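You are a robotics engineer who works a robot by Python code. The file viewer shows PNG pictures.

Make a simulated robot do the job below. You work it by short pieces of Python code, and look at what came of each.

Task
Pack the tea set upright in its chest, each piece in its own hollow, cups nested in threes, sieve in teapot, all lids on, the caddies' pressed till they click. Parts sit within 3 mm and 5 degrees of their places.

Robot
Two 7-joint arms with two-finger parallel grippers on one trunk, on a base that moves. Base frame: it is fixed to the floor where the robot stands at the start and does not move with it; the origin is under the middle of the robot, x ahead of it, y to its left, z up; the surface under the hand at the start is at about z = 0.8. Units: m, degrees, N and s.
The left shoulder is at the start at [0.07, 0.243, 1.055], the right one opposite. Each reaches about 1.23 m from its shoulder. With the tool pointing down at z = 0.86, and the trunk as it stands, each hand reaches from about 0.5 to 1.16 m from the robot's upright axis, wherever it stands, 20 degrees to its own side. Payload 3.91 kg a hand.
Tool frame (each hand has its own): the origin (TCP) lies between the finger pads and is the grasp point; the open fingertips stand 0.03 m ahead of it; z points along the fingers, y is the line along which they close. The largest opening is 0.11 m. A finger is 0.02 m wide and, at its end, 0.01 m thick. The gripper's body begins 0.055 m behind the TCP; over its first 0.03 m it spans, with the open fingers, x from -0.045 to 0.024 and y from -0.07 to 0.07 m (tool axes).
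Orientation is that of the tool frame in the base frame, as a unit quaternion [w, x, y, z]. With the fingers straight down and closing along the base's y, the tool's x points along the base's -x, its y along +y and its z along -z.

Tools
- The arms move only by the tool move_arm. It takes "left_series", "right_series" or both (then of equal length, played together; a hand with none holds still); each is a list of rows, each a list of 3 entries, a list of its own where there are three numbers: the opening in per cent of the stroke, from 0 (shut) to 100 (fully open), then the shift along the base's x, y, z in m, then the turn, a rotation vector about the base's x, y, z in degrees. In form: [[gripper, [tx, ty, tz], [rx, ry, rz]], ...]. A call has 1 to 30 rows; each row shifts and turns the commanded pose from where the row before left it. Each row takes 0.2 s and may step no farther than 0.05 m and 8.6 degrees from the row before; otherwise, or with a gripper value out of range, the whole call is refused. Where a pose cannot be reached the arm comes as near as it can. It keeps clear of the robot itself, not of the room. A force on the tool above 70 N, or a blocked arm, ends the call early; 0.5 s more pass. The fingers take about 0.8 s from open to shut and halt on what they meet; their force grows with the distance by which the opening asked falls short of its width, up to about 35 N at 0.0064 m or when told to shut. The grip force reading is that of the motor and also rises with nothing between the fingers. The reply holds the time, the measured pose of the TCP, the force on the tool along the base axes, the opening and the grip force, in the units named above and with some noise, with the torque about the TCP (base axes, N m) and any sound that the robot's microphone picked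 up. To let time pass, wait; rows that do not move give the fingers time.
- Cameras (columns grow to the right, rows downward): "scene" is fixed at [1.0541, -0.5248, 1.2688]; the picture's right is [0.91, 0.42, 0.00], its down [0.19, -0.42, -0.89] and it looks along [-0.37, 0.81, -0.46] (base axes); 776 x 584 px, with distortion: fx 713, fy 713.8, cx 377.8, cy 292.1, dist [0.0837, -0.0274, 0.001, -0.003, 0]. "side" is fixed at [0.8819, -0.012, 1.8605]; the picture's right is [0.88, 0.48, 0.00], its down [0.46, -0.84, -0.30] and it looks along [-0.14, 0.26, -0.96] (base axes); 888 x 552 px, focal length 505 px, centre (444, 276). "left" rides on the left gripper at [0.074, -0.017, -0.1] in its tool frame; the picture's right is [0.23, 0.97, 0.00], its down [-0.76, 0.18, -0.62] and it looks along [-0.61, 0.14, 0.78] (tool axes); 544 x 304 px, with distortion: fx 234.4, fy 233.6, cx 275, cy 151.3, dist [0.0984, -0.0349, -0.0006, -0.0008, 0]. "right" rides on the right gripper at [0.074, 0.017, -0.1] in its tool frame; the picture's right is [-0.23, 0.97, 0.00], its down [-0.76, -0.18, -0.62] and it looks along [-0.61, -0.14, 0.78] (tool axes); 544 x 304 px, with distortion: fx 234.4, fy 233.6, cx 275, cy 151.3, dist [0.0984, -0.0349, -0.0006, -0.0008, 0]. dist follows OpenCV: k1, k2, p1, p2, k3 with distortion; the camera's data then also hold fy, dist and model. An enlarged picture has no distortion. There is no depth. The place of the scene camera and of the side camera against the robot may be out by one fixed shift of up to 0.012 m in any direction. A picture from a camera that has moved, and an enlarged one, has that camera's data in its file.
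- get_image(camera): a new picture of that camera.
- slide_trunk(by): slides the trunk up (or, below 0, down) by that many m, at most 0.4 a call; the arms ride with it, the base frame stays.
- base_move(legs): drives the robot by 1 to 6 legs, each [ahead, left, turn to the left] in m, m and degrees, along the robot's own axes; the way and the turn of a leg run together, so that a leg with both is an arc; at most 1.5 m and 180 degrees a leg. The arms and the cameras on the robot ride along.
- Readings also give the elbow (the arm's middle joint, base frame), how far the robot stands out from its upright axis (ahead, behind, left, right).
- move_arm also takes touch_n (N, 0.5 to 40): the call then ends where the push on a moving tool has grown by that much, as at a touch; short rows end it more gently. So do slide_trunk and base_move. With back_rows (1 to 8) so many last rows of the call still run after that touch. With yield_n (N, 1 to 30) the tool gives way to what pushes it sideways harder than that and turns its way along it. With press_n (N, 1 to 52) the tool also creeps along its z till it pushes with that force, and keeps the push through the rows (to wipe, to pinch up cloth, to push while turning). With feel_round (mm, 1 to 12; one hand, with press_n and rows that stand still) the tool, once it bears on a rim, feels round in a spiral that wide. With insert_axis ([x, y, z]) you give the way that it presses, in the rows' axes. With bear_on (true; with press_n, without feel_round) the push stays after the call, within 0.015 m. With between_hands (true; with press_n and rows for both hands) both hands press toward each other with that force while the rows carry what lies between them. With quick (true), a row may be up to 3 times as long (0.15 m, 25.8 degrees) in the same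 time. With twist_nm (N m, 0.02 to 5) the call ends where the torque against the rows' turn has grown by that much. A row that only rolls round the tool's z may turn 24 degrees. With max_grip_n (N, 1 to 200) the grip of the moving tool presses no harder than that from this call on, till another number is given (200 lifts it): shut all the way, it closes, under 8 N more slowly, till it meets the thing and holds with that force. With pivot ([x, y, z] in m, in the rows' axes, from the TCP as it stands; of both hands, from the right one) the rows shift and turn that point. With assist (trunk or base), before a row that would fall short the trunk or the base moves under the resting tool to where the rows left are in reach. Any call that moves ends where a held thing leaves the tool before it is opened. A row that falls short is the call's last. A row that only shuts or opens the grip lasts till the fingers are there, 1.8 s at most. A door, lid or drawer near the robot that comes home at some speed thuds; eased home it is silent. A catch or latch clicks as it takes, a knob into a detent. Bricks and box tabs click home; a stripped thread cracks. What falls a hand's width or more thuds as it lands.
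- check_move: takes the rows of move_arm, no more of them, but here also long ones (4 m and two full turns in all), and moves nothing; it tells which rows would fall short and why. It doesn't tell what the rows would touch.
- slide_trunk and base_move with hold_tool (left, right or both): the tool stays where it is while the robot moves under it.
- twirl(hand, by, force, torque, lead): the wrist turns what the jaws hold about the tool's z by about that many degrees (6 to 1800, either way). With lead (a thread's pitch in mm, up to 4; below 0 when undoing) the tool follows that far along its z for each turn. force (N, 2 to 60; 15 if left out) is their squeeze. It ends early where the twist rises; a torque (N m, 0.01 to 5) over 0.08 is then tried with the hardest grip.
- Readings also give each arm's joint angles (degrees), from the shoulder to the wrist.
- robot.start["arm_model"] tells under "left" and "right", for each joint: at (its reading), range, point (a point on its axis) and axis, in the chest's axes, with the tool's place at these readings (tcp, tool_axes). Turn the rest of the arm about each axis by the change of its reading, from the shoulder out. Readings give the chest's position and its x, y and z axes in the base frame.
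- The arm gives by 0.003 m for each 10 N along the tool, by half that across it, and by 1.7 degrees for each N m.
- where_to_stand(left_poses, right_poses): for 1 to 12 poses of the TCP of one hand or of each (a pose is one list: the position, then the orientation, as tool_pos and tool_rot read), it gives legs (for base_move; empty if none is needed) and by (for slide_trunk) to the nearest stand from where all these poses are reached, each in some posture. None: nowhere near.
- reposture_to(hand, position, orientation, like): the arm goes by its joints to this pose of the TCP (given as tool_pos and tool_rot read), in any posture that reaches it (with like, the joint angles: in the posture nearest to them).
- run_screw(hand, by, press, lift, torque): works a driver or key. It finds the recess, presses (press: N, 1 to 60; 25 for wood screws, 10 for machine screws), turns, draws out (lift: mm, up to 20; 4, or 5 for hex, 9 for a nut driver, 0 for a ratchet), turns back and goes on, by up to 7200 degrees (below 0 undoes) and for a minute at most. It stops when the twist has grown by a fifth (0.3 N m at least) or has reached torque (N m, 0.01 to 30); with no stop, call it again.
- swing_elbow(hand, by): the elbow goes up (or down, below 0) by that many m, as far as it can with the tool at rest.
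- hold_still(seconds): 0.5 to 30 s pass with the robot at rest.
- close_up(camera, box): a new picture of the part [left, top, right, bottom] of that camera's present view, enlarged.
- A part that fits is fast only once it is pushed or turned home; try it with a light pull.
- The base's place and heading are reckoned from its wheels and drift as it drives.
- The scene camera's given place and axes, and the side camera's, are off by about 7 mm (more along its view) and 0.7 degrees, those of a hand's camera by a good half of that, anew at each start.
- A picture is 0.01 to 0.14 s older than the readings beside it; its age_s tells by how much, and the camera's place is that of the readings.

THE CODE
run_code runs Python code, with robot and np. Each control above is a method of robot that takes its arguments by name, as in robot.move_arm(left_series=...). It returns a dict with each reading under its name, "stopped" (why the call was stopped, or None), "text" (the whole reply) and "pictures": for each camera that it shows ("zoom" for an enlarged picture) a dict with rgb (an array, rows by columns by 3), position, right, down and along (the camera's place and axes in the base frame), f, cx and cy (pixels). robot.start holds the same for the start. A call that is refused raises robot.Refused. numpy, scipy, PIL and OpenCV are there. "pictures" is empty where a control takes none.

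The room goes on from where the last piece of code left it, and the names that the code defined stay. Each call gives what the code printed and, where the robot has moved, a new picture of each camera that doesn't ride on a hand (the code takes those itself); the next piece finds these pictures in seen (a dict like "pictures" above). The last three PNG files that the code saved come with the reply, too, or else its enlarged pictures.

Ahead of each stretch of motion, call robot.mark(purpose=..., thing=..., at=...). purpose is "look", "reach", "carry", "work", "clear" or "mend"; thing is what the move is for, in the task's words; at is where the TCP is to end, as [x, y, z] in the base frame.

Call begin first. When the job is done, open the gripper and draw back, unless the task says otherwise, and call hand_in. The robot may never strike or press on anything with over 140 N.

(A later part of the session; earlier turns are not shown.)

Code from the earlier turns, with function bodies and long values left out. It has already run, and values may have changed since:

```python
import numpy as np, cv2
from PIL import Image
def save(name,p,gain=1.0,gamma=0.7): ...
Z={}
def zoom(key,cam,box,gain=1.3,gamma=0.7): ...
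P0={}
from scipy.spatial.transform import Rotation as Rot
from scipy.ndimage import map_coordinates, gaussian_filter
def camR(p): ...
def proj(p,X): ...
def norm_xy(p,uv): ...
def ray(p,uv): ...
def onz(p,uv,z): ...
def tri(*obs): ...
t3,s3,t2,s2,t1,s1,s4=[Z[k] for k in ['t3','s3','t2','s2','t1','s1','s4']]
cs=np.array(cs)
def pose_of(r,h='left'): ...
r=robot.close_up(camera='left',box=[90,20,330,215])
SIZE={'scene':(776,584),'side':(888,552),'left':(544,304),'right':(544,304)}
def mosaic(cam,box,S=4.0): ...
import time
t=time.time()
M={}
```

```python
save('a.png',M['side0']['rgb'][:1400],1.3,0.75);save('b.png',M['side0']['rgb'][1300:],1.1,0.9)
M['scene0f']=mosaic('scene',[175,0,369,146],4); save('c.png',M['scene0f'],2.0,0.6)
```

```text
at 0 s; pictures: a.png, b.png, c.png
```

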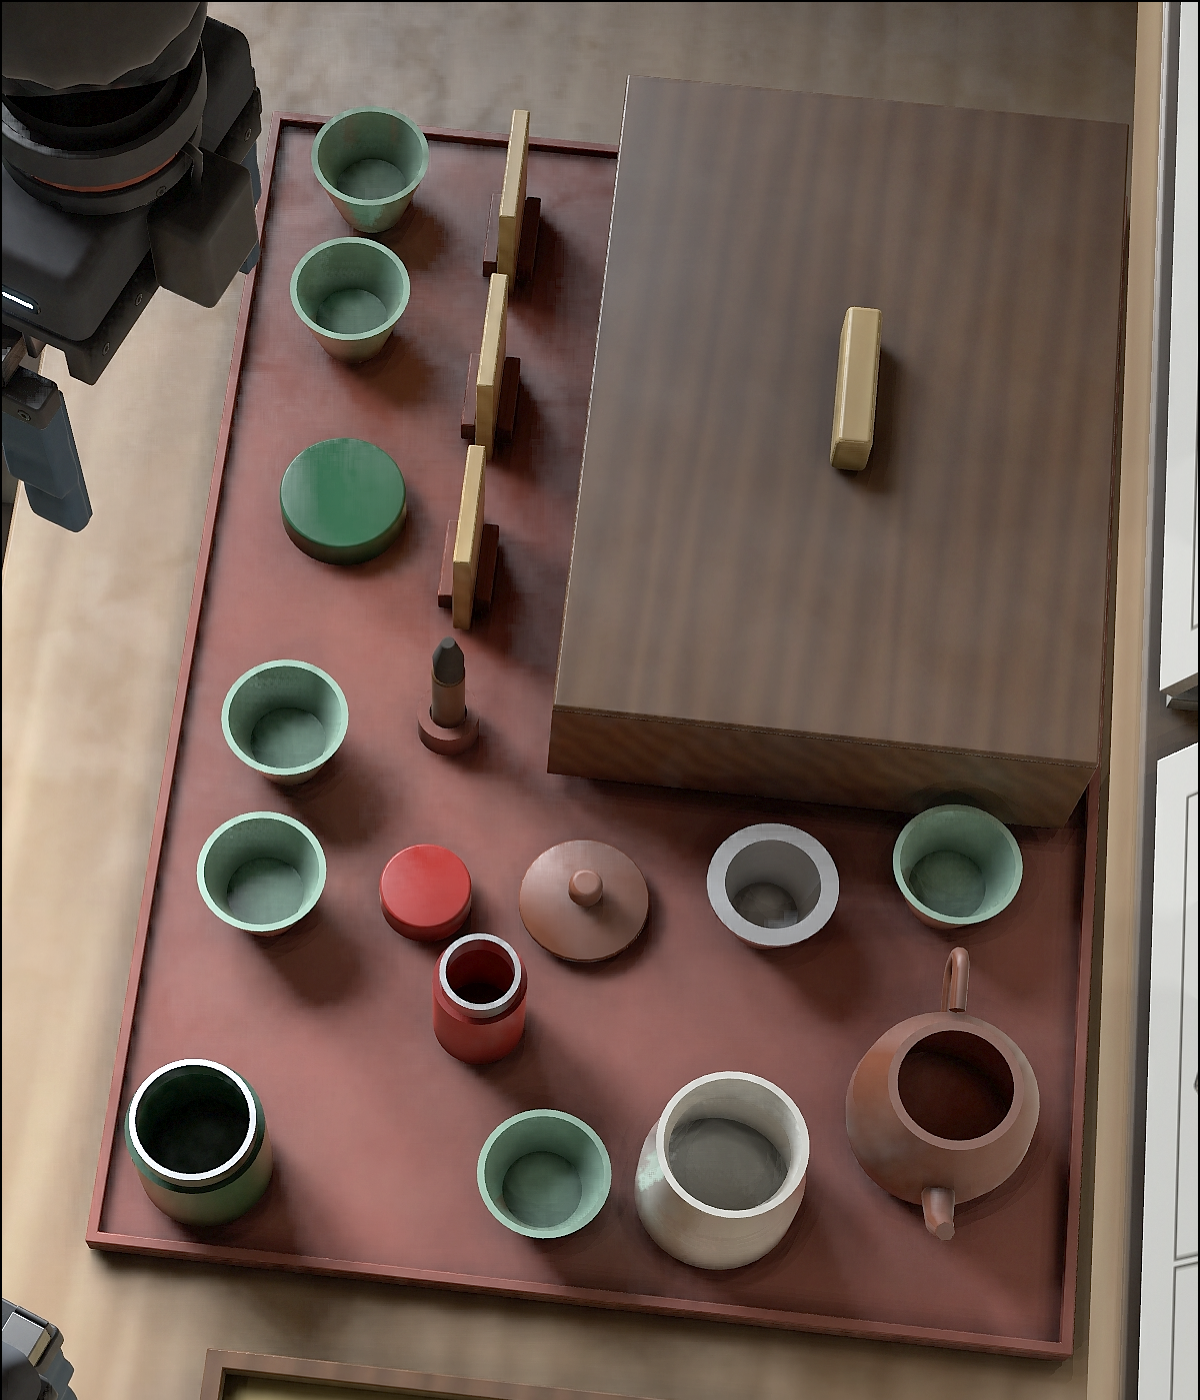

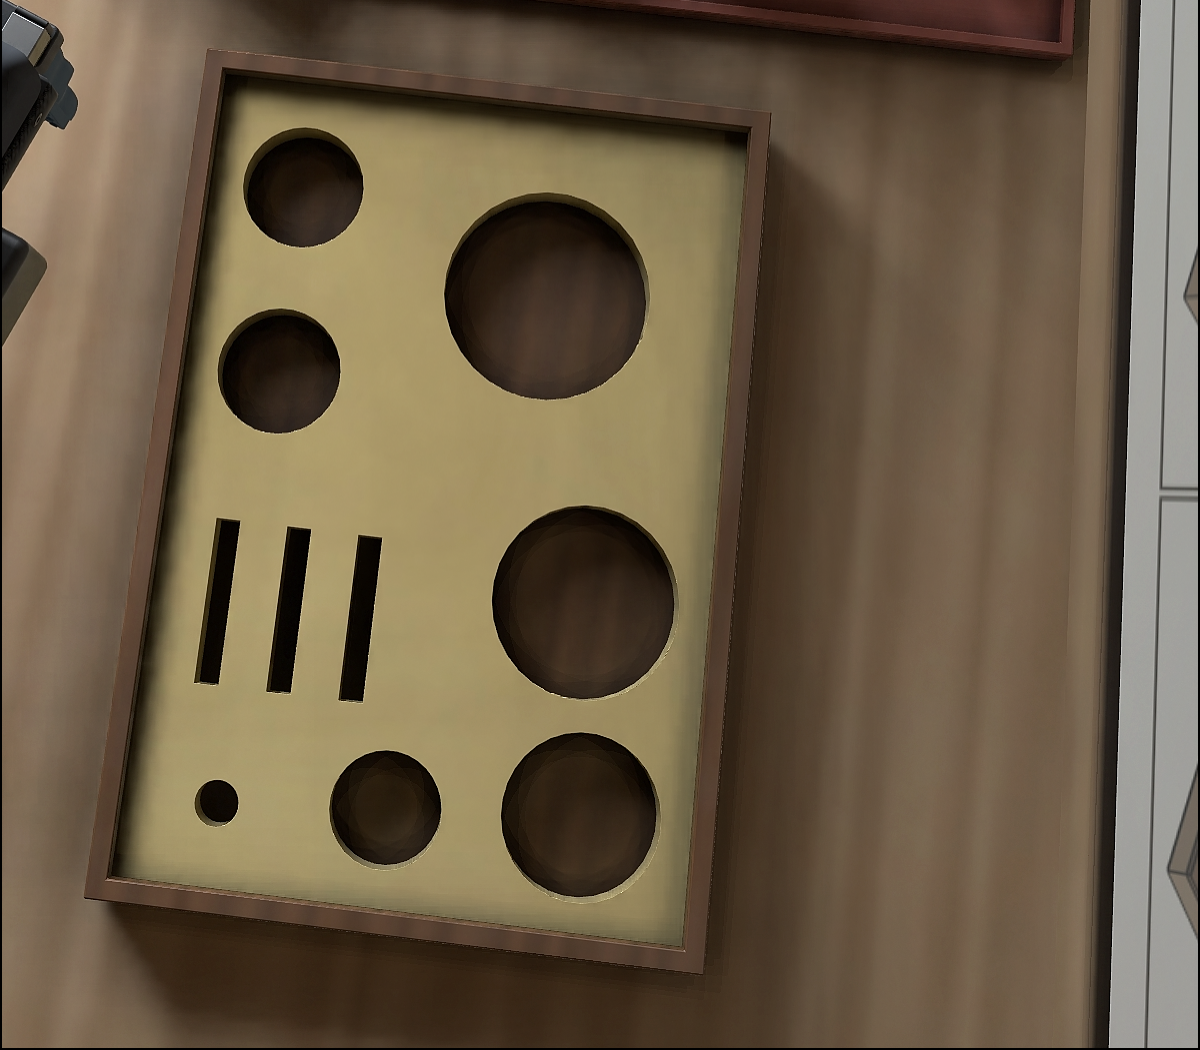

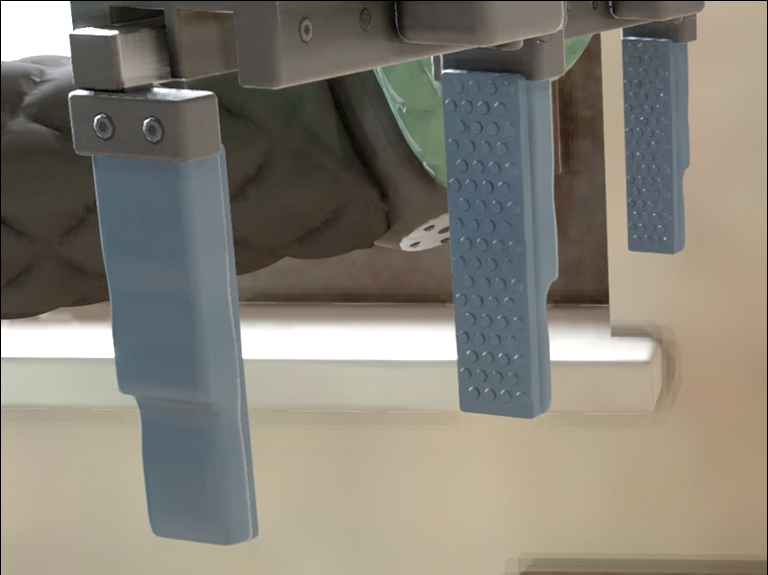

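```python
P={}; PRI={}   # parameters, priors(mean,sigma)
def par(k,v,s=None):
    P[k]=float(v)
    if s is not None: PRI[k]=(float(v),s)
for c in ['side','scene','left','right']:
    for i in range(3):
        par(f'{c}.t{i}',0,0.008 if c in('side','scene') else 0.003)
        par(f'{c}.r{i}',0,np.radians(0.6) if c in('side','scene') else np.radians(0.35))
for k in ['left0','right0']:
    M[k]['shot']=k
    for i in range(3): par(f'{k}.t{i}',0,0.0003); par(f'{k}.r{i}',0,np.radians(0.06))
def cpose(p,Q):
    if '_R' not in p: p['_R']=camR(p)
    R=p['_R']; c=p['cam']
    t=np.array([Q[f'{c}.t{i}'] for i in range(3)]); r=np.array([Q[f'{c}.r{i}'] for i in range(3)])
    if 'shot' in p:
        s=p['shot']; t=t+np.array([Q[f'{s}.t{i}'] for i in range(3)]); r=r+np.array([Q[f'{s}.r{i}'] for i in range(3)])
    return p['position']+R.T@t, cv2.Rodrigues(r)[0]@R
def cp(p,Q=None):
    pos,R=cpose(p,Q or P); q={k:p[k] for k in ('f','cx','cy')}; q.update(position=pos,right=R[0],down=R[1],along=R[2]); return q
def pj(p,X,Q=None,pose=None):
    pos,R=pose or cpose(p,Q or P); c=(np.atleast_2d(X)-pos)@R.T
    return np.stack([p['f']*c[:,0]/c[:,2]+p['cx'],p['f']*c[:,1]/c[:,2]+p['cy']],1)
def rz(a): c,s=np.cos(a),np.sin(a); return np.array([[c,-s,0],[s,c,0],[0,0,1]])
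def loc(Q,o,u,v,z):
    a=Q[o+'.a'];c,s=np.cos(a),np.sin(a); return np.array([Q[o+'.x']+c*u-s*v,Q[o+'.y']+s*u+c*v,z])
par('ch.x',0.857);par('ch.y',0.037);par('ch.a',np.radians(22));par('ch.w',0.1168);par('ch.l',0.1625);par('ch.z',0.845);par('ch.t',0.007);par('foam.z',0.834)
SG={'NW':(-1,1),'NE':(1,1),'SE':(1,-1),'SW':(-1,-1)}
PT={}  # name -> function(Q)
for n,(a,b) in SG.items():
    PT['cho'+n]=lambda Q,a=a,b=b: loc(Q,'ch',a*Q['ch.w'],b*Q['ch.l'],Q['ch.z'])
    PT['chi'+n]=lambda Q,a=a,b=b: loc(Q,'ch',a*(Q['ch.w']-Q['ch.t']),b*(Q['ch.l']-Q['ch.t']),Q['ch.z'])
    for i in (1,2,3):
        PT[f'sl{i}'+n]=lambda Q,a=a,b=b,i=i: loc(Q,'ch',Q[f'sl{i}.u']+a*Q['sl.w'],Q['sl.v']+b*Q['sl.l'],Q['foam.z'])
        PT[f'co{i}'+n]=lambda Q,a=a,b=b,i=i: loc(Q,f'co{i}',a*Q['co.w'],b*Q['co.l'],Q['co.z'])
    PT['lid'+n]=lambda Q,a=a,b=b: loc(Q,'lid',a*Q['ch.w'],b*Q['ch.l'],Q['lid.z'])
    PT['tray'+n]=lambda Q,a=a,b=b: loc(Q,'tray',a*Q['tray.w'],b*Q['tray.l'],Q['tray.z'])
for i in (1,2,3): par(f'sl{i}.u',-0.08+0.028*(i-1))
par('sl.v',-0.055);par('sl.w',0.005);par('sl.l',0.032)
for i,(x,y) in enumerate([(0.605,0.52),(0.575,0.595),(0.545,0.67)]): par(f'co{i+1}.x',x);par(f'co{i+1}.y',y);par(f'co{i+1}.a',np.radians(22))
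par('co.w',0.0035);par('co.l',0.03);par('co.z',0.875)
par('lid.x',0.735);par('lid.y',0.643);par('lid.a',np.radians(22));par('lid.z',0.892)
par('tray.x',0.72);par('tray.y',0.47);par('tray.a',np.radians(22));par('tray.w',0.21);par('tray.l',0.27);par('tray.z',0.82)
par('fin.dz',0,0.0007);par('fin.dy',0,0.0007);par('fin.w',0.0098,0.0005);par('fin.dx',0,0.0002)
def fin(Q,pose,op,sx,sy,z=0.03):
    return pose[0]+pose[1].apply([sx*Q['fin.w']+Q['fin.dx'],sy*(op/2+Q['fin.dy']),z+Q['fin.dz']])
for h in ('left','right'):
    ps=pose_of(robot.start,h)
    for sx in (1,-1):
        for sy in (1,-1): PT[f'{h}0f{sx}{sy}']=lambda Q,ps=ps,sx=sx,sy=sy: fin(Q,ps,0.11,sx,sy)
OBS=[]  # (pic, name, uv, sigma)
def add(pic,s=1.5,**kw):
    for n,uv in kw.items(): OBS.append((pic,n,np.array(uv,float),s))
def addq(pic,n,pts,s=1.5):
    for k,uv in zip(['NW','NE','SE','SW'],pts):
        if uv is not None: OBS.append((pic,n+k,np.array(uv,float),s))
addq('side0','cho',[(208,1349),(772,1412),(703,2274),(84,2198)]);addq('side0','chi',[(222,1368),(751,1427),(683,2250),(107,2178)])
addq('side0','sl1',[(216,1818),(240,1820),(218,1985),(194,1982)]);addq('side0','sl2',[(287,1826),(311,1829),(291,1993),(266,1990)]);addq('side0','sl3',[(358,1835),(382,1838),(363,2003),(338,2000)])
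addq('scene0','cho',[(223,735),(1000,753),(1228,1568),(56,1527)]);addq('scene0','chi',[(245,746),(977,763),(1186,1543),(96,1503)])
addq('scene0','sl1',[(265,1139),(303,1140),(282,1308),(240,1306)]);addq('scene0','sl2',[(379,1142),(418,1143),(406,1312),(364,1310)]);addq('scene0','sl3',[(494,1145),(533,1147),(531,1316),(489,1314)])
addq('right0','cho',[None,None,(499,531),(294,322)],2)
addq('right0','sl1',[(500,233),(508,244),(429,295),(420,285)]);addq('right0','sl2',[(525,268),(533,280),(454,327),(446,317)]);addq('right0','sl3',[(549,302),(556,313),(479,357),(471,348)])
addq('side0','lid',[(628,75),(1129,125),(1097,762),(553,703)]);addq('scene0','lid',[(584,48),(1069,56),(1202,292),(588,283)]);addq('left0','lid',[(1417,348),None,None,(786,418)],2.5)
addq('side0','tray',[(274,111),None,(1072,1356),(86,1241)]);addq('scene0','tray',[(241,171),None,(1378,765),(50,733)]);addq('left0','tray',[None,None,None,(269,110)],2);addq('right0','tray',[None,None,(1003,410),None],2)
addq('side0','co1',[(469,445),(486,447),(471,563),(453,561)]);addq('side0','co2',[(492,273),(508,275),(493,387),(476,385)]);addq('side0','co3',[(514,110),(530,111),(516,217),(499,215)])
addq('left0','co1',[(1030,290),(1031,303),(912,318),(910,305)],2);addq('left0','co2',[(1217,269),(1216,282),(1094,297),(1091,284)],2);addq('left0','co3',[(1413,246),(1409,259),(1282,275),(1281,262)],2)
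for pic,n,uv in [('left0','left0f1-1',(501,233)),('left0','left0f-1-1',(501,322)),('left0','left0f11',(1064,357)),('left0','left0f-11',(1019,428)),('right0','right0f1-1',(252,363)),('right0','right0f-1-1',(288,429)),('right0','right0f11',(767,259)),('right0','right0f-11',(766,343)),('scene0f','right0f11',(460,411)),('scene0f','right0f-11',(531,419)),('scene0f','left0f11',(628,250)),('scene0f','left0f-11',(674,254))]:
    OBS.append((pic,n,np.array(uv,float),2.5))
# circle centres
CUPS={'cA':(0.468,0.679),'cB':(0.495,0.611),'cC':(0.577,0.405),'cD':(0.60,0.34),'cE':(0.776,0.276),'cF':(0.868,0.484)}
par('cup.z',0.855)
for k,(x,y) in CUPS.items(): par(k+'.x',x);par(k+'.y',y); PT[k]=lambda Q,k=k: np.array([Q[k+'.x'],Q[k+'.y'],Q['cup.z']])
for k,X in dict(jug=(0.841,0.313,0.887),pot=(0.91,0.386,0.874),sv=(0.802,0.436,0.855),pl=(0.729,0.402,0.846),rc=(0.714,0.332,0.88),rl=(0.665,0.372,0.833),gl=(0.538,0.526,0.835),gc=(0.64,0.22,0.885),br=(0.634,0.451,0.899)).items():
    for a,v in zip('xyz',X): par(k+'.'+a,v)
    PT[k]=lambda Q,k=k: np.array([Q[k+'.x'],Q[k+'.y'],Q[k+'.z']])
HOL=dict(hc1=(-0.07,0.112),hc2=(-0.07,0.038),hpot=(0.033,0.08),hjug=(0.06,-0.036),hg=(0.066,-0.114),hr=(-0.008,-0.12),hb=(-0.073,-0.125))
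for k,(u,v) in HOL.items(): par(k+'.u',u);par(k+'.v',v); PT[k]=lambda Q,k=k: loc(Q,'ch',Q[k+'.u'],Q[k+'.v'],Q['foam.z'])
add('side0',3,cA=(370,156),cB=(350,289),cC=(285,718),cD=(262,872),cE=(544,1174),cF=(958,864),jug=(733,1145),pot=(956,1084),sv=(773,884),pl=(586,883),rc=(480,970),rl=(425,885),gl=(343,492),gc=(193,1119),br=(448,642),hc1=(303,1487),hc2=(279,1671),hpot=(547,1596),hjug=(585,1902),hg=(580,2118),hr=(385,2110),hb=(216,2103))
add('scene0',3,cA=(337,136),cB=(325,186),cC=(283,365),cD=(265,442),cE=(646,600),cF=(1074,414),jug=(881,495),pot=(1137,483),sv=(866,433),pl=(647,457),rc=(539,431),gl=(329,300),gc=(198,520),br=(465,245),hc1=(365,854),hc2=(348,1002),hpot=(733,926),hjug=(875,1196),hg=(940,1427),hr=(592,1435),hb=(290,1441))
add('left0',3,cA=(1405,86),cB=(1234,109),cC=(754,175),cD=(605,195),cE=(478,437),sv=(723,511),rc=(569,401),rl=(663,301),gl=(1009,145),gc=(334,230),br=(815,344),hc1=(202,336),hc2=(88,350))
add('right0',3,cE=(1038,110),jug=(1124,238),pot=(1204,315),hc1=(717,122),hc2=(599,198),hjug=(598,406),hg=(512,460),hr=(446,396),hb=(382,335))
EDG=[] # (pic, curvefn, t, uv, normal, sigma)
def resid(Q,obs,edg):
    poses={}
    def gp(k):
        if k not in poses: poses[k]=cpose(M[k],Q)
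        return poses[k]
    out=[]
    for pic,n,uv,s in obs: out.append((pj(M[pic],PT[n](Q),pose=gp(pic))[0]-uv)/s)
    for e in edg: out.append(((pj(M[e['pic']],e['fn'](Q,e['t']),pose=gp(e['pic']))-e['uv'])*e['n']).sum(1)/e['s'])
    return np.concatenate(out)
def solve(keys=None,obs=None,edg=None,verbose=True):
    obs=OBS if obs is None else obs; edg=EDG if edg is None else edg
    keys=list(P) if keys is None else list(keys); x0=np.array([P[k] for k in keys])
    def f(x):
        Q=dict(P); Q.update(zip(keys,x))
        r=resid(Q,obs,edg); r=np.sign(r)*np.sqrt(2*4*(np.sqrt(1+r*r/4)-1))
        return np.concatenate([r,[(Q[k]-PRI[k][0])/PRI[k][1] for k in keys if k in PRI],(x-x0)/0.5])
    x=x0.copy()
    for it in range(8):
        r=f(x); J=np.stack([(f(x+1e-6*e)-r)/1e-6 for e in np.eye(len(x))],1)
        dx=np.linalg.lstsq(J,-r,rcond=None)[0]; a=1.0
        while a>0.05 and (f(x+a*dx)**2).sum()>(r**2).sum(): a/=2
        x=x+a*dx
        if np.abs(a*dx).max()<1e-5: break
    P.update(zip(keys,x)); C=np.linalg.pinv(J.T@J); SD.update(zip(keys,np.sqrt(np.diag(C))))
    if verbose: print('rms',np.sqrt((f(x)**2).mean()),'it',it)
SD={}
solve()
for pic,n,uv,s in OBS:
    e=pj(M[pic],PT[n](P))[0]-uv
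    if np.abs(e).max()>3: print(pic,n,e)
def show(*pre):
    print('  '.join(f"{k}={P[k]*(57.3 if k.split('.')[-1] in('a','r0','r1','r2') else 1000):.2f}±{SD.get(k,0)*(57.3 if k.split('.')[-1] in('a','r0','r1','r2') else 1000):.2f}" for k in P if not pre or k.split('.')[0] in pre))
show()
```

```text
rms 0.5841686475972381 it 7
left0 lidSW [ 0.5845 -4.2035]
side0 trayNW [ 0.5463 31.1232]
scene0 trayNW [-3.2603  8.7289]
left0 co3SW [ 3.6558 -0.8808]
side.t0=10.16±3.08  side.r0=0.14±0.10  side.t1=3.30±2.06  side.r1=-0.08±0.17  side.t2=7.84±2.65  side.r2=-0.59±0.09  scene.t0=3.56±1.34  scene.r0=0.20±0.05  scene.t1=4.65±1.24  scene.r1=-0.18±0.08  scene.t2=14.12±2.91  scene.r2=-0.31±0.07  left.t0=-5.40±0.59  left.r0=-0.08±0.16  left.t1=0.07±0.73  left.r1=-0.25±0.16  left.t2=6.26±0.95  left.r2=0.33±0.12  right.t0=1.24±0.65  right.r0=-0.18±0.17  right.t1=-2.62±0.76  right.r1=0.26±0.16  right.t2=-5.74±1.07  right.r2=0.28±0.13  left0.t0=-0.05±0.30  left0.r0=-0.00±0.06  left0.t1=0.00±0.30  left0.r1=-0.01±0.06  left0.t2=0.06±0.30  left0.r2=0.01±0.06  right0.t0=0.01±0.30  right0.r0=-0.01±0.06  right0.t1=-0.03±0.30  right0.r1=0.01±0.06  right0.t2=-0.06±0.30  right0.r2=0.01±0.06  ch.x=864.15±1.10  ch.y=37.39±0.96  ch.a=21.46±0.09  ch.w=115.43±0.40  ch.l=162.07±0.54  ch.z=840.17±1.19  ch.t=7.04±0.16  foam.z=830.18±1.22  sl1.u=-81.96±0.33  sl2.u=-53.98±0.26  sl3.u=-25.95±0.20  sl.v=-51.92±0.29  sl.w=4.71±0.08  sl.l=30.74±0.15  co1.x=616.13±0.76  co1.y=528.52±1.04  co1.a=21.41±0.56  co2.x=583.45±0.84  co2.y=612.34±1.30  co2.a=21.19±0.56  co3.x=550.92±0.96  co3.y=696.52±1.61  co3.a=21.32±0.56  co.w=3.69±0.17  co.l=29.55±0.21  co.z=868.11±1.38  lid.x=745.33±0.92  lid.y=645.61±1.56  lid.a=21.17±0.11  lid.z=880.52±1.20  tray.x=718.05±1.20  tray.y=504.21±2.10  tray.a=20.99±0.11  tray.w=209.12±0.72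  tray.l=280.61±2.03  tray.z=813.34±1.29  fin.dz=-0.25±0.66  fin.dy=1.02±0.32  fin.w=9.65±0.18  fin.dx=0.00±0.20  cup.z=844.37±1.25  cA.x=479.85±1.29  cA.y=684.54±1.95  cB.x=506.49±1.18  cB.y=615.70±1.69  cC.x=587.31±1.01  cC.y=408.88±1.20  cD.x=614.26±0.99  cD.y=339.69±1.13  cE.x=784.89±1.06  cE.y=275.75±1.11  cF.x=878.38±1.35  cF.y=484.45±1.80  jug.x=850.07±1.17  jug.y=313.23±1.49  jug.z=877.85±1.65  pot.x=919.26±1.35  pot.y=383.38±1.72  pot.z=865.85±1.74  sv.x=812.06±1.23  sv.y=438.21±1.60  sv.z=844.18±1.72  pl.x=739.29±1.25  pl.y=404.37±2.00  pl.z=835.12±2.04  rc.x=723.50±1.06  rc.y=334.65±1.25  rc.z=870.07±1.52  rl.x=675.46±1.30  rl.y=374.92±1.41  rl.z=823.52±3.03  gl.x=549.03±1.13  gl.y=530.29±1.65  gl.z=824.36±1.92  gc.x=650.15±0.97  gc.y=221.49±1.11  gc.z=870.36±1.42  br.x=645.05±1.03  br.y=453.91±1.33  br.z=888.14±1.56  hc1.u=-70.11±0.67  hc1.v=111.96±0.90  hc2.u=-70.13±0.64  hc2.v=38.01±0.81  hpot.u=32.91±0.70  hpot.v=79.42±1.01  hjug.u=59.90±0.64  hjug.v=-36.24±0.79  hg.u=65.94±0.61  hg.v=-114.27±0.79  hr.u=-8.08±0.55  hr.v=-120.10±0.79  hb.u=-71.99±0.61  hb.v=-124.99±0.79
at 0 s; pictures: none, as the robot has not moved
```

```python
OBS[:]=[o for o in OBS if o[1]!='trayNW']
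CUR={}
def circ(cfn,rk,zk=None):
    def fn(Q,t):
        c=cfn(Q); r=Q[rk]; z=c[2] if zk is None else Q[zk]
        return np.stack([c[0]+r*np.cos(t),c[1]+r*np.sin(t),np.full(len(t),z)],1)
    fn.closed=True; return fn
def line(a,b):
    def fn(Q,t): A,B=a(Q),b(Q); return A[None]+(B-A)[None]*t[:,None]
    fn.closed=False; return fn
for k,v in {'cup.ro':0.0268,'cup.ri':0.024,'jug.ro':0.0298,'jug.ri':0.027,'pot.ro':0.028,'pot.ri':0.0235,'sv.ro':0.0277,'sv.ri':0.020,'rc.ro':0.0166,'rc.ri':0.014,'gc.ro':0.0255,'gc.ri':0.023,'hc1.r':0.0243,'hc2.r':0.0243,'hpot.r':0.041,'hjug.r':0.0368,'hg.r':0.0313,'hr.r':0.0218,'hb.r':0.0085}.items(): par(k,v)
for k in CUPS: CUR[k+'o']=circ(PT[k],'cup.ro');CUR[k+'i']=circ(PT[k],'cup.ri')
for k in ['jug','pot','sv','rc','gc']: CUR[k+'o']=circ(PT[k],k+'.ro');CUR[k+'i']=circ(PT[k],k+'.ri')
for k in HOL: CUR[k]=circ(PT[k],k+'.r')
def overlay(pic,names,fn,crop=None,gain=1.3,gamma=0.75,scale=1,edges=None):
    p=M[pic]; im=(np.clip(p['rgb']/255*gain,0,1)**gamma*255).astype(np.uint8)
    l,t0,r,b=crop or (0,0,im.shape[1],im.shape[0]); l=max(int(l),0);t0=max(int(t0),0)
    im=np.ascontiguousarray(im[t0:int(b),l:int(r)])
    if scale!=1: im=cv2.resize(im,None,fx=scale,fy=scale,interpolation=cv2.INTER_CUBIC)
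    for n in names:
        f=CUR[n] if isinstance(n,str) else n; t=np.linspace(0,2*np.pi,60) if f.closed else np.linspace(0,1,20)
        for u,v in (pj(p,f(P,t),P)-[l,t0]+0.5)*scale-0.5:
            if abs(u)<5000 and abs(v)<5000: cv2.circle(im,(int(round(u)),int(round(v))),1,(255,0,255),-1)
    for e in edges or []:
        if e['pic']==pic:
            for u,v in (e['uv']-[l,t0]+0.5)*scale-0.5: cv2.circle(im,(int(round(u)),int(round(v))),1,(0,255,255),-1)
    if fn: Image.fromarray(im).save(fn)
    return im
def detect(pic,name,rng=3.0,n=48,tr=None,thr=0.012,s=1.0,sig=1.0):
    p=M[pic]; f=CUR[name] if isinstance(name,str) else name
    if '_g' not in p: p['_g']=gaussian_filter((p['rgb']/255.0).astype(np.float32)**0.7,(0.8,0.8,0))
    if tr is not None: t=np.concatenate([np.linspace(a,b,max(4,n//len(tr))) for a,b in tr])
    else: t=np.linspace(0,2*np.pi,n,endpoint=False) if f.closed else np.linspace(0.06,0.94,n)
    uv=pj(p,f(P,t),P); d=pj(p,f(P,t+1e-4),P)-uv; d/=np.linalg.norm(d,axis=1,keepdims=True); nr=np.stack([d[:,1],-d[:,0]],1)
    ss=np.arange(-rng-1,rng+1.01,0.25); prof=0
    for k in (-2,-1,0,1,2):
        q=uv[:,None,:]+nr[:,None,:]*ss[None,:,None]+d[:,None,:]*k
        prof=prof+np.stack([map_coordinates(p['_g'][...,c],[q[...,1],q[...,0]],order=1,mode='nearest') for c in range(3)],-1)/5
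    g=np.linalg.norm(gaussian_filter(prof,(0,2*sig,0),order=(0,1,0),mode='nearest'),axis=-1)*4
    H,W=p['rgb'].shape[:2]; keep=[];out=[]
    for i in range(len(t)):
        if not(6<uv[i,0]<W-6 and 6<uv[i,1]<H-6): continue
        if 'mask' in p and p['mask'][int(uv[i,1]),int(uv[i,0])]: continue
        gi=g[i]; pk=[j for j in range(3,len(ss)-3) if gi[j]>=gi[j-1] and gi[j]>gi[j+1] and gi[j]>thr]
        if not pk: continue
        j=max(pk,key=lambda j: gi[j]*np.exp(-0.5*(ss[j]/rng)**2)); o=0.5*(gi[j-1]-gi[j+1])/(gi[j-1]-2*gi[j]+gi[j+1])
        keep.append(i);out.append(uv[i]+nr[i]*(ss[j]+0.25*o))
    if len(keep)<3: return None
    return dict(pic=pic,name=name,fn=f,t=t[keep],uv=np.array(out),n=nr[keep],s=s)
VIS={'side0':[k+s for k in list(CUPS)+['jug','pot','sv','rc','gc'] for s in 'oi']+list(HOL),
     'scene0':[k+s for k in list(CUPS)+['jug','pot','sv','rc','gc'] for s in 'oi']+list(HOL),
     'left0':[k+s for k in ['cA','cB','cC','cD','sv','rc'] for s in 'oi']+['hc1','hc2'],
     'right0':[k+s for k in ['cE','jug'] for s in 'oi']+['hc1','hc2','hjug','hg','hr','hb']}
for it,rng in enumerate([4,3,2]):
    EDG[:]=[e for pic in VIS for n in VIS[pic] for e in [detect(pic,n,rng,s=1.0)] if e]
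    solve()
show()
overlay('side0',VIS['side0'],'a.png',(80,780,1100,1350));overlay('scene0',VIS['scene0'],'b.png',(0,100,1430,1000));overlay('left0',VIS['left0'],'c.png')
for e in EDG:
    r=resid(P,[],[e]); 
    if np.sqrt((r**2).mean())>0.8: print(e['pic'],e['name'],len(r),r.mean().round(2),r.std().round(2))
```

```text
rms 1.031274678076493 it 4
rms 0.5056236647049507 it 4
rms 0.3694392116380804 it 2
side.t0=8.42±1.07  side.r0=0.22±0.03  side.t1=0.72±0.68  side.r1=-0.14±0.05  side.t2=11.15±1.14  side.r2=-0.64±0.06  scene.t0=1.81±0.94  scene.r0=0.22±0.01  scene.t1=3.50±0.74  scene.r1=-0.26±0.05  scene.t2=17.56±1.07  scene.r2=-0.33±0.03  left.t0=-5.30±0.41  left.r0=-0.22±0.07  left.t1=0.31±0.59  left.r1=-0.22±0.07  left.t2=7.12±0.71  left.r2=0.26±0.08  right.t0=0.48±0.44  right.r0=-0.54±0.08  right.t1=-1.49±0.62  right.r1=-0.01±0.09  right.t2=-5.09±0.70  right.r2=0.32±0.07  left0.t0=-0.05±0.30  left0.r0=-0.01±0.06  left0.t1=0.00±0.30  left0.r1=-0.01±0.06  left0.t2=0.07±0.30  left0.r2=0.01±0.06  right0.t0=0.00±0.30  right0.r0=-0.02±0.06  right0.t1=-0.01±0.30  right0.r1=-0.00±0.06  right0.t2=-0.05±0.30  right0.r2=0.01±0.06  ch.x=862.59±0.53  ch.y=38.47±0.44  ch.a=21.40±0.07  ch.w=115.08±0.18  ch.l=161.50±0.24  ch.z=840.65±0.82  ch.t=6.98±0.15  foam.z=830.76±0.79  sl1.u=-81.72±0.20  sl2.u=-53.83±0.19  sl3.u=-25.88±0.18  sl.v=-51.72±0.24  sl.w=4.70±0.08  sl.l=30.65±0.11  co1.x=615.88±0.53  co1.y=528.39±0.54  co1.a=21.34±0.56  co2.x=583.40±0.58  co2.y=611.99±0.64  co2.a=21.13±0.56  co3.x=551.07±0.65  co3.y=695.92±0.75  co3.a=21.28±0.56  co.w=3.68±0.17  co.l=29.46±0.19  co.z=867.76±0.94  lid.x=744.93±0.60  lid.y=644.70±0.71  lid.a=21.11±0.09  lid.z=880.78±0.87  tray.x=658.43±126.93  tray.y=653.37±327.97  tray.a=21.16±0.12  tray.w=208.68±0.37  tray.l=439.87±351.64  tray.z=813.69±0.92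  fin.dz=-0.30±0.66  fin.dy=0.73±0.21  fin.w=9.59±0.18  fin.dx=-0.00±0.20  cup.z=844.77±0.78  cA.x=480.49±0.60  cA.y=684.08±0.56  cB.x=507.16±0.53  cB.y=615.34±0.47  cC.x=587.14±0.37  cC.y=409.01±0.27  cD.x=613.79±0.34  cD.y=340.26±0.23  cE.x=783.57±0.40  cE.y=276.65±0.27  cF.x=877.11±0.52  cF.y=483.80±0.45  jug.x=848.43±0.45  jug.y=313.62±0.33  jug.z=878.60±0.77  pot.x=917.70±0.52  pot.y=383.27±0.41  pot.z=866.59±0.77  sv.x=810.94±0.46  sv.y=438.07±0.37  sv.z=844.67±0.78  pl.x=738.64±1.07  pl.y=404.33±1.79  pl.z=835.59±1.84  rc.x=722.90±0.37  rc.y=334.43±0.25  rc.z=870.66±0.77  rl.x=674.81±1.17  rl.y=375.09±1.25  rl.z=823.41±2.89  gl.x=549.03±0.97  gl.y=530.10±1.36  gl.z=824.57±1.71  gc.x=649.37±0.33  gc.y=222.72±0.23  gc.z=870.71±0.77  br.x=644.66±0.90  br.y=453.81±1.15  br.z=888.30±1.43  hc1.u=-69.86±0.17  hc1.v=111.69±0.26  hc2.u=-69.86±0.15  hc2.v=37.98±0.22  hpot.u=32.74±0.14  hpot.v=79.78±0.24  hjug.u=59.71±0.14  hjug.v=-35.81±0.22  hg.u=65.71±0.15  hg.v=-113.58±0.25  hr.u=-8.08±0.13  hr.v=-119.46±0.25  hb.u=-71.82±0.15  hb.v=-124.44±0.26  cup.ro=27.93±0.04  cup.ri=24.73±0.03  jug.ro=30.95±0.05  jug.ri=27.69±0.05  pot.ro=27.93±0.06  pot.ri=23.71±0.05  sv.ro=28.49±0.06  sv.ri=20.58±0.05  rc.ro=17.00±0.05  rc.ri=14.25±0.05  gc.ro=25.93±0.05  gc.ri=23.20±0.05  hc1.r=24.23±0.04  hc2.r=24.23±0.04  hpot.r=41.04±0.06  hjug.r=36.06±0.05  hg.r=30.14±0.05  hr.r=21.09±0.04  hb.r=8.24±0.03
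side0 jugi 48 -0.18 0.81
scene0 cFi 47 0.17 1.04
at 0 s; pictures: a.png, b.png, c.png
```

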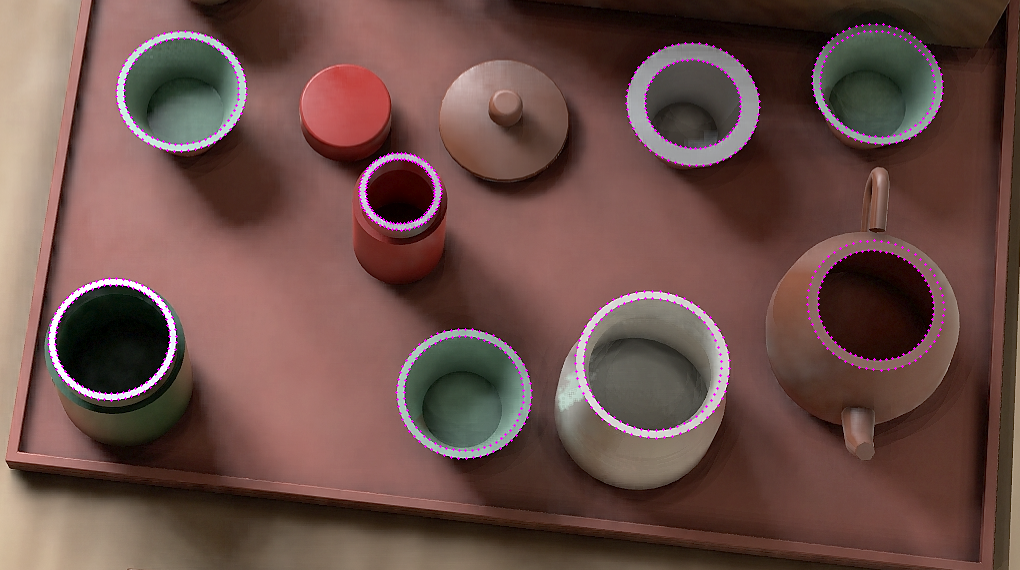

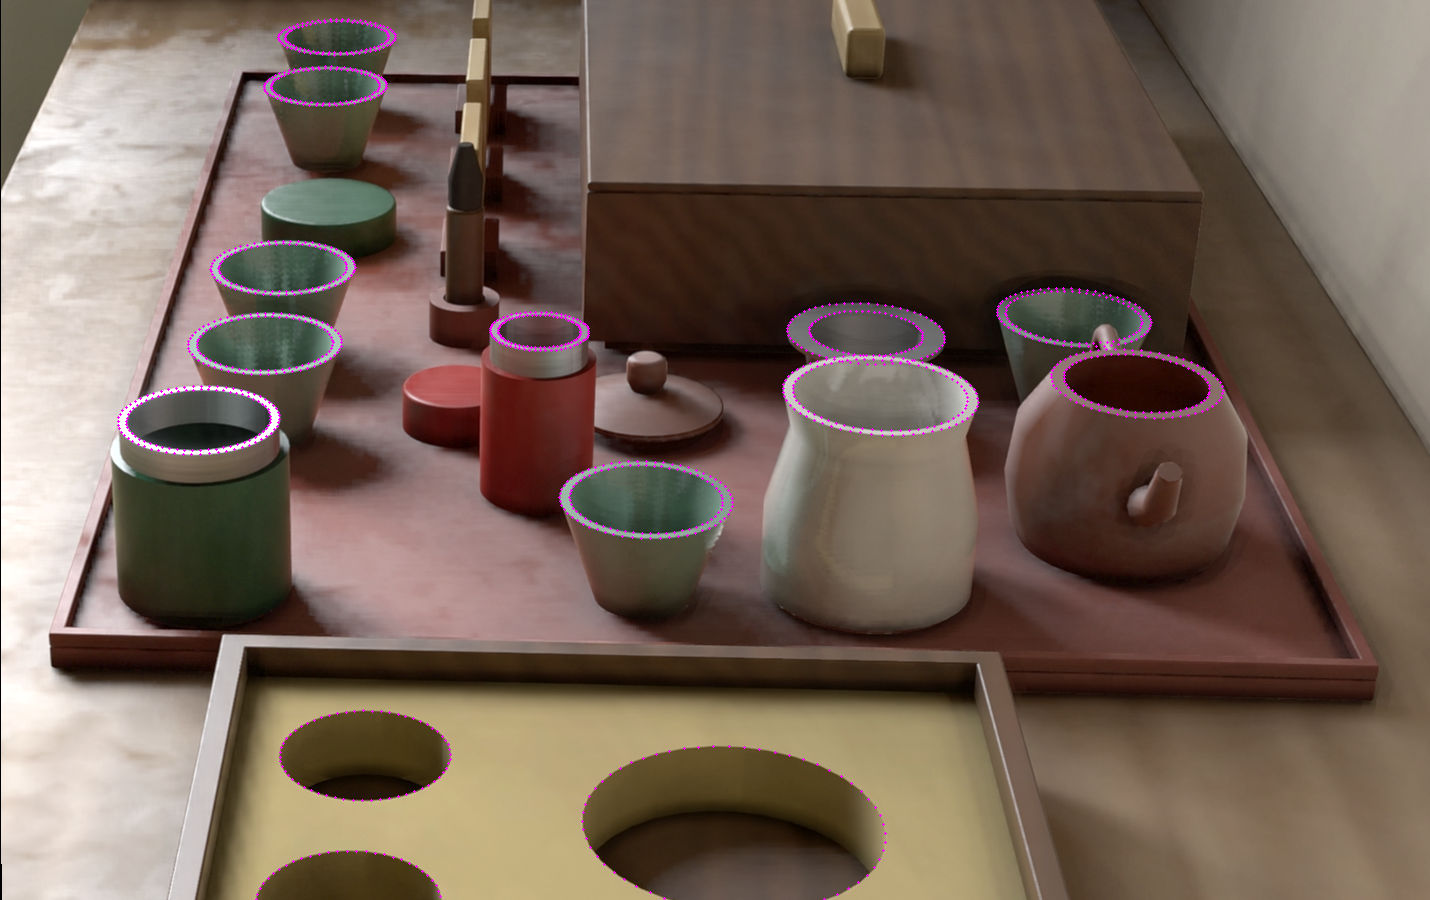

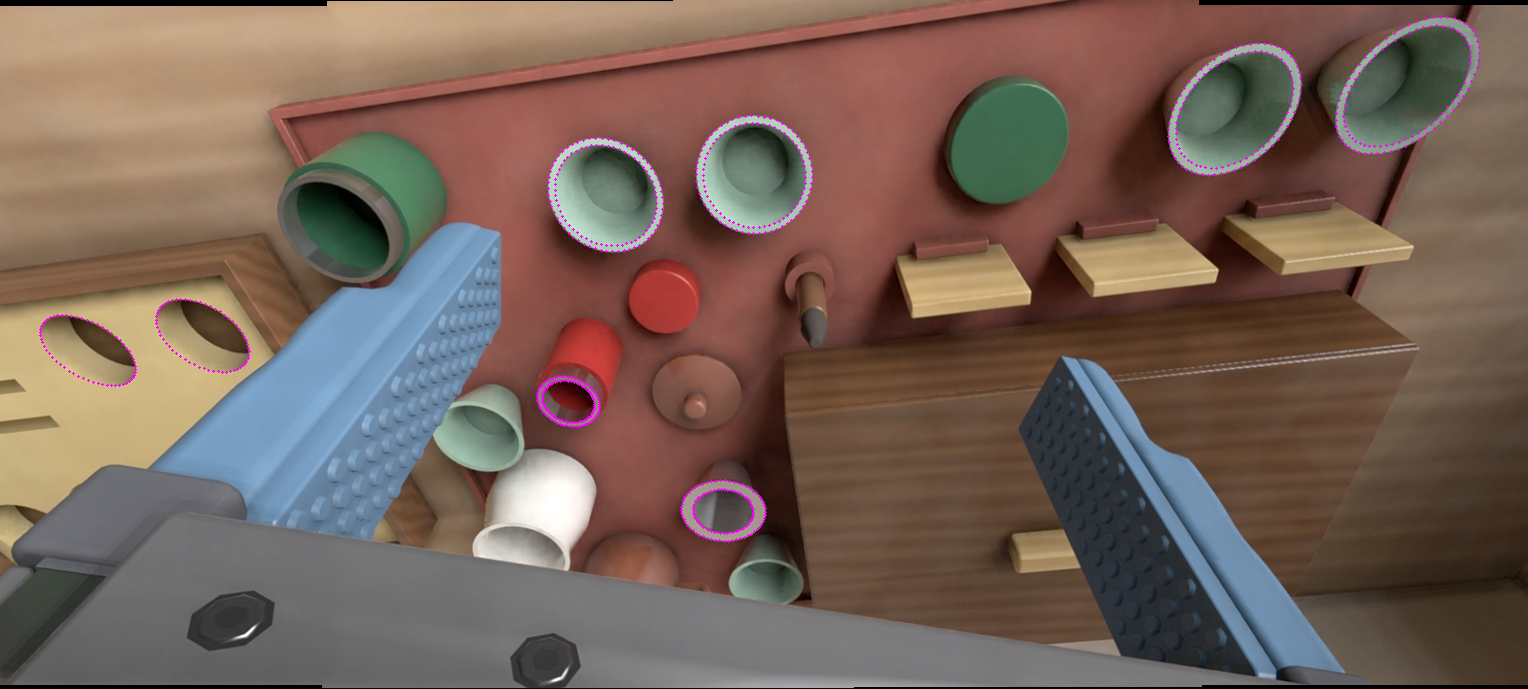

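```python
PRI['tray.l']=(0.29,0.001)
def on_vert(pic,uv,xy):
    # point on the ray nearest to a vertical axis: gives z and the miss distance (radius)
    q=cp(M[pic]); d=ray(q,uv)[0]; o=q['position']; t=((np.array(xy)-o[:2])@d[:2])/(d[:2]@d[:2]); X=o+t*d
    return X[2],np.linalg.norm(X[:2]-xy)
def on_cyl(pic,uv,xy,r,near=True):
    q=cp(M[pic]); d=ray(q,uv)[0]; o=q['position']; a=d[:2]@d[:2]; b=(o[:2]-xy)@d[:2]; c=((o[:2]-xy)**2).sum()-r*r
    t=(-b+(-1 if near else 1)*np.sqrt(b*b-a*c))/a; return (o+t*d)[2]
XY=lambda k: PT[k](P)[:2]
print('gc sil',on_vert('scene0',(116,640),XY('gc')),on_vert('scene0',(291,640),XY('gc')))
print('rc sil',on_vert('scene0',(481,540),XY('rc')),on_vert('scene0',(594,540),XY('rc')))
print('gc bottom',on_cyl('scene0',(210,724),XY('gc'),0.0285),'shoulder',on_cyl('scene0',(200,583),XY('gc'),0.026),'rc',on_cyl('scene0',(535,614),XY('rc'),0.0195),on_cyl('scene0',(538,476),XY('rc'),0.017))
print('floor',[on_cyl('scene0',uv,XY(k),P[k+'.r'],False) for k,uv in [('hpot',(725,911)),('hjug',(860,1174)),('hg',(915,1407)),('hr',(588,1443)),('hc2',(352,1018)),('hc1',(368,875))]])
for uv in [(763,670),(976,660),(763,620),(977,615),(772,570),(971,560),(789,528),(968,530)]: print('jug',uv,np.array(on_vert('scene0',uv,XY('jug'))))
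for uv in [(1009,620),(1006,575),(1016,517),(1247,570),(1246,530),(1240,625)]: print('pot',uv,np.array(on_vert('scene0',uv,XY('pot'))))
for uv in [(591,690),(697,690),(566,620),(727,620)]: print('cE',uv,np.array(on_vert('scene0',uv,XY('cE'))))
T=lambda *o: tri(*[(cp(M[a]),b) for a,b in o])
print('spout',T(('side0',(945,1231)),('scene0',(1170,571)),('right0',(1083,364))))
print('handle top corners',T(('side0',(849,309)),('scene0',(836,84))),T(('side0',(881,310)),('scene0',(867,84))),T(('side0',(837,439)),('scene0',(848,130))),T(('side0',(868,442)),('scene0',(882,130))))
def uvw(X): X=np.array(X); return X@rz(np.radians(21.3))
for k in list(CUPS)+['jug','pot','sv','pl','rc','rl','gl','gc','br']+list(HOL)+['lidSW','lidSE','choNE','traySE']: print(k,uvw(PT[k](P)))
print('table back edge',uvw(onz(cp(M['scene0']),[(1129,78),(1428,548)],0.80)))
M['sceneW']=mosaic('scene',[500,0,776,300],2); save('a.png',M['sceneW'],1.5,0.7)
M['sideW']=mosaic('side',[520,0,700,552],2); save('b.png',M['sideW'],1.2,0.8)
M['scene0z']=mosaic('scene',[372,205,501,302],6); save('c.png',M['scene0z'],1.5,0.65)
```

```text
gc sil (np.float64(0.8285261909195335), np.float64(0.028448903721440006)) (np.float64(0.8261539415137844), np.float64(0.028953157695868273))
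rc sil (np.float64(0.8287975753478942), np.float64(0.01948007047112913)) (np.float64(0.82973422452021), np.float64(0.02010597900180326))
gc bottom 0.8109286884802719 shoulder 0.8604992694114277 rc 0.8098009156280832 0.8611819735866202
floor [np.float64(0.8088101457813944), np.float64(0.808852390921591), np.float64(0.8086855379922653), np.float64(0.8086264282879377), np.float64(0.8087829962613435), np.float64(0.8085861745834357)]
jug (763, 670) [0.8121 0.0334]
jug (976, 660) [0.8224 0.0355]
jug (763, 620) [0.8307 0.0345]
jug (977, 615) [0.8388 0.0344]
jug (772, 570) [0.8492 0.0326]
jug (971, 560) [0.8582 0.0307]
jug (789, 528) [0.8646 0.028 ]
jug (968, 530) [0.8686 0.0288]
pot (1009, 620) [0.8109 0.0364]
pot (1006, 575) [0.8279 0.039 ]
pot (1016, 517) [0.8499 0.0378]
pot (1247, 570) [0.8401 0.0393]
pot (1246, 530) [0.8544 0.0371]
pot (1240, 625) [0.8195 0.0397]
cE (591, 690) [0.8104 0.0167]
cE (697, 690) [0.8121 0.0181]
cE (566, 620) [0.8361 0.0256]
cE (727, 620) [0.8386 0.0266]
spout (array([0.94  , 0.326 , 0.8636]), array([0.0003, 0.0001, 0.0003]))
handle top corners (array([0.7268, 0.6721, 0.9027]), array([0.0001, 0.0001])) (array([0.7391, 0.6782, 0.9025]), array([0.0003, 0.0003])) (array([0.7499, 0.6112, 0.9023]), array([0.0001, 0.0001])) (array([0.7626, 0.6161, 0.9025]), array([0.0002, 0.0002]))
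cA [0.6962 0.4628 0.8448]
cB [0.696  0.3891 0.8448]
cC [0.6956 0.1678 0.8448]
cD [0.6955 0.0941 0.8448]
cE [ 0.8305 -0.0269  0.8448]
cF [0.9929 0.1321 0.8448]
jug [ 0.9044 -0.016   0.8786]
pot [0.9942 0.0237 0.8666]
sv [0.9147 0.1136 0.8447]
pl [0.8351 0.1084 0.8356]
rc [0.795  0.049  0.8707]
rl [0.765  0.1043 0.8234]
gl [0.7041 0.2945 0.8246]
gc [ 0.6859 -0.0284  0.8707]
br [0.7655 0.1886 0.8883]
hc1 [ 0.7476 -0.1659  0.8308]
hc2 [ 0.7477 -0.2396  0.8308]
hpot [ 0.8502 -0.1977  0.8308]
hjug [ 0.8774 -0.3132  0.8308]
hg [ 0.8835 -0.391   0.8308]
hr [ 0.8098 -0.397   0.8308]
hb [ 0.746  -0.4021  0.8308]
lidSW [0.8126 0.1689 0.8808]
lidSE [1.0428 0.1682 0.8808]
choNE [ 0.9325 -0.1158  0.8407]
traySE [ 1.0584 -0.0708  0.8137]
table back edge [[1.124  0.734  0.8   ]
 [1.1262 0.1189 0.8   ]]
at 0 s; pictures: a.png, b.png, c.png
```

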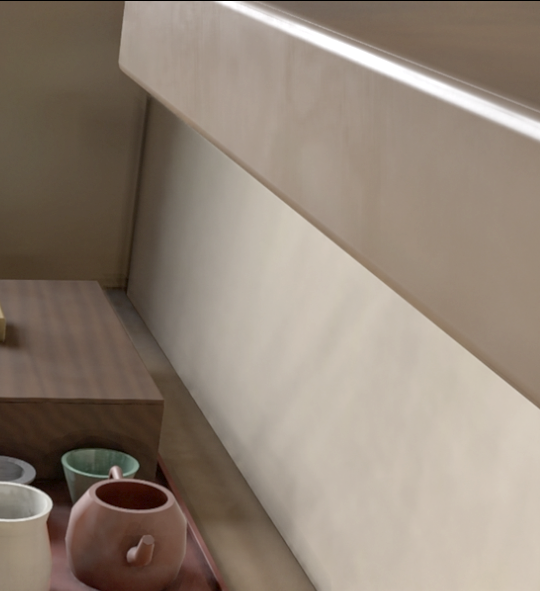

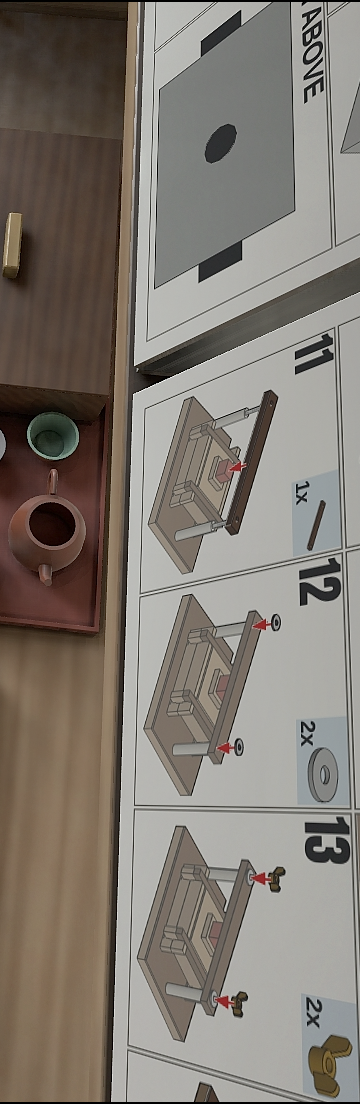

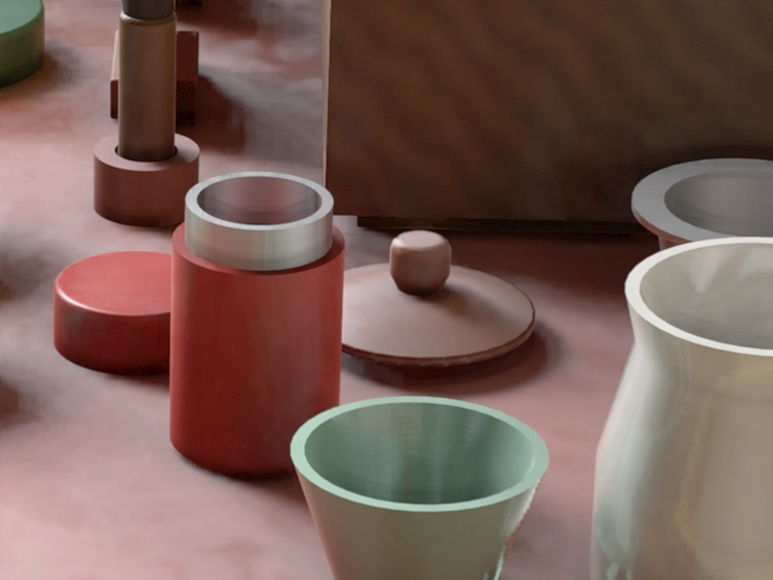

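```python
def uz_line(pic,uv):
    q=cp(M[pic]); o=uvw(q['position']); d=uvw(ray(q,uv)[0]); return o[[0,2]],d[[0,2]]
def isect(a,b):
    t=np.linalg.solve(np.stack([a[1],-b[1]],1),b[0]-a[0]); return a[0]+a[1]*t[0]
for s in [(300,213),(380,68)]:
    for t in [(118,200),(122,200),(130,200),(137,200)]:
        print(s,t,isect(uz_line('sceneW',s),uz_line('sideW',t)))
# lids
par('gl.r',0.0280);par('rl.r',0.0190);par('pl.r',0.0275);par('pl.zr',0.817)
P['gl.z']=0.8235;P['rl.z']=0.8235
CUR['glt']=circ(PT['gl'],'gl.r');CUR['rlt']=circ(PT['rl'],'rl.r');CUR['plr']=circ(PT['pl'],'pl.r','pl.zr')
overlay('scene0z',['glt','rlt','plr','rco','rci','svo','cEo'],'a.png',gain=1.5,gamma=0.65)
overlay('side0',['glt','rlt','plr'],'b.png',(240,400,700,1000),scale=2)
overlay('left0',['glt','rlt','plr'],'c.png',(600,60,1100,450),scale=2)
```

```text
(300, 213) (118, 200) [0.9908 1.1141]
(300, 213) (122, 200) [0.9949 1.1112]
(300, 213) (130, 200) [1.0031 1.1053]
(300, 213) (137, 200) [1.0104 1.1   ]
(380, 68) (118, 200) [0.9742 1.1879]
(380, 68) (122, 200) [0.9776 1.1866]
(380, 68) (130, 200) [0.9843 1.184 ]
(380, 68) (137, 200) [0.9902 1.1817]
at 0 s; pictures: a.png, b.png, c.png
```

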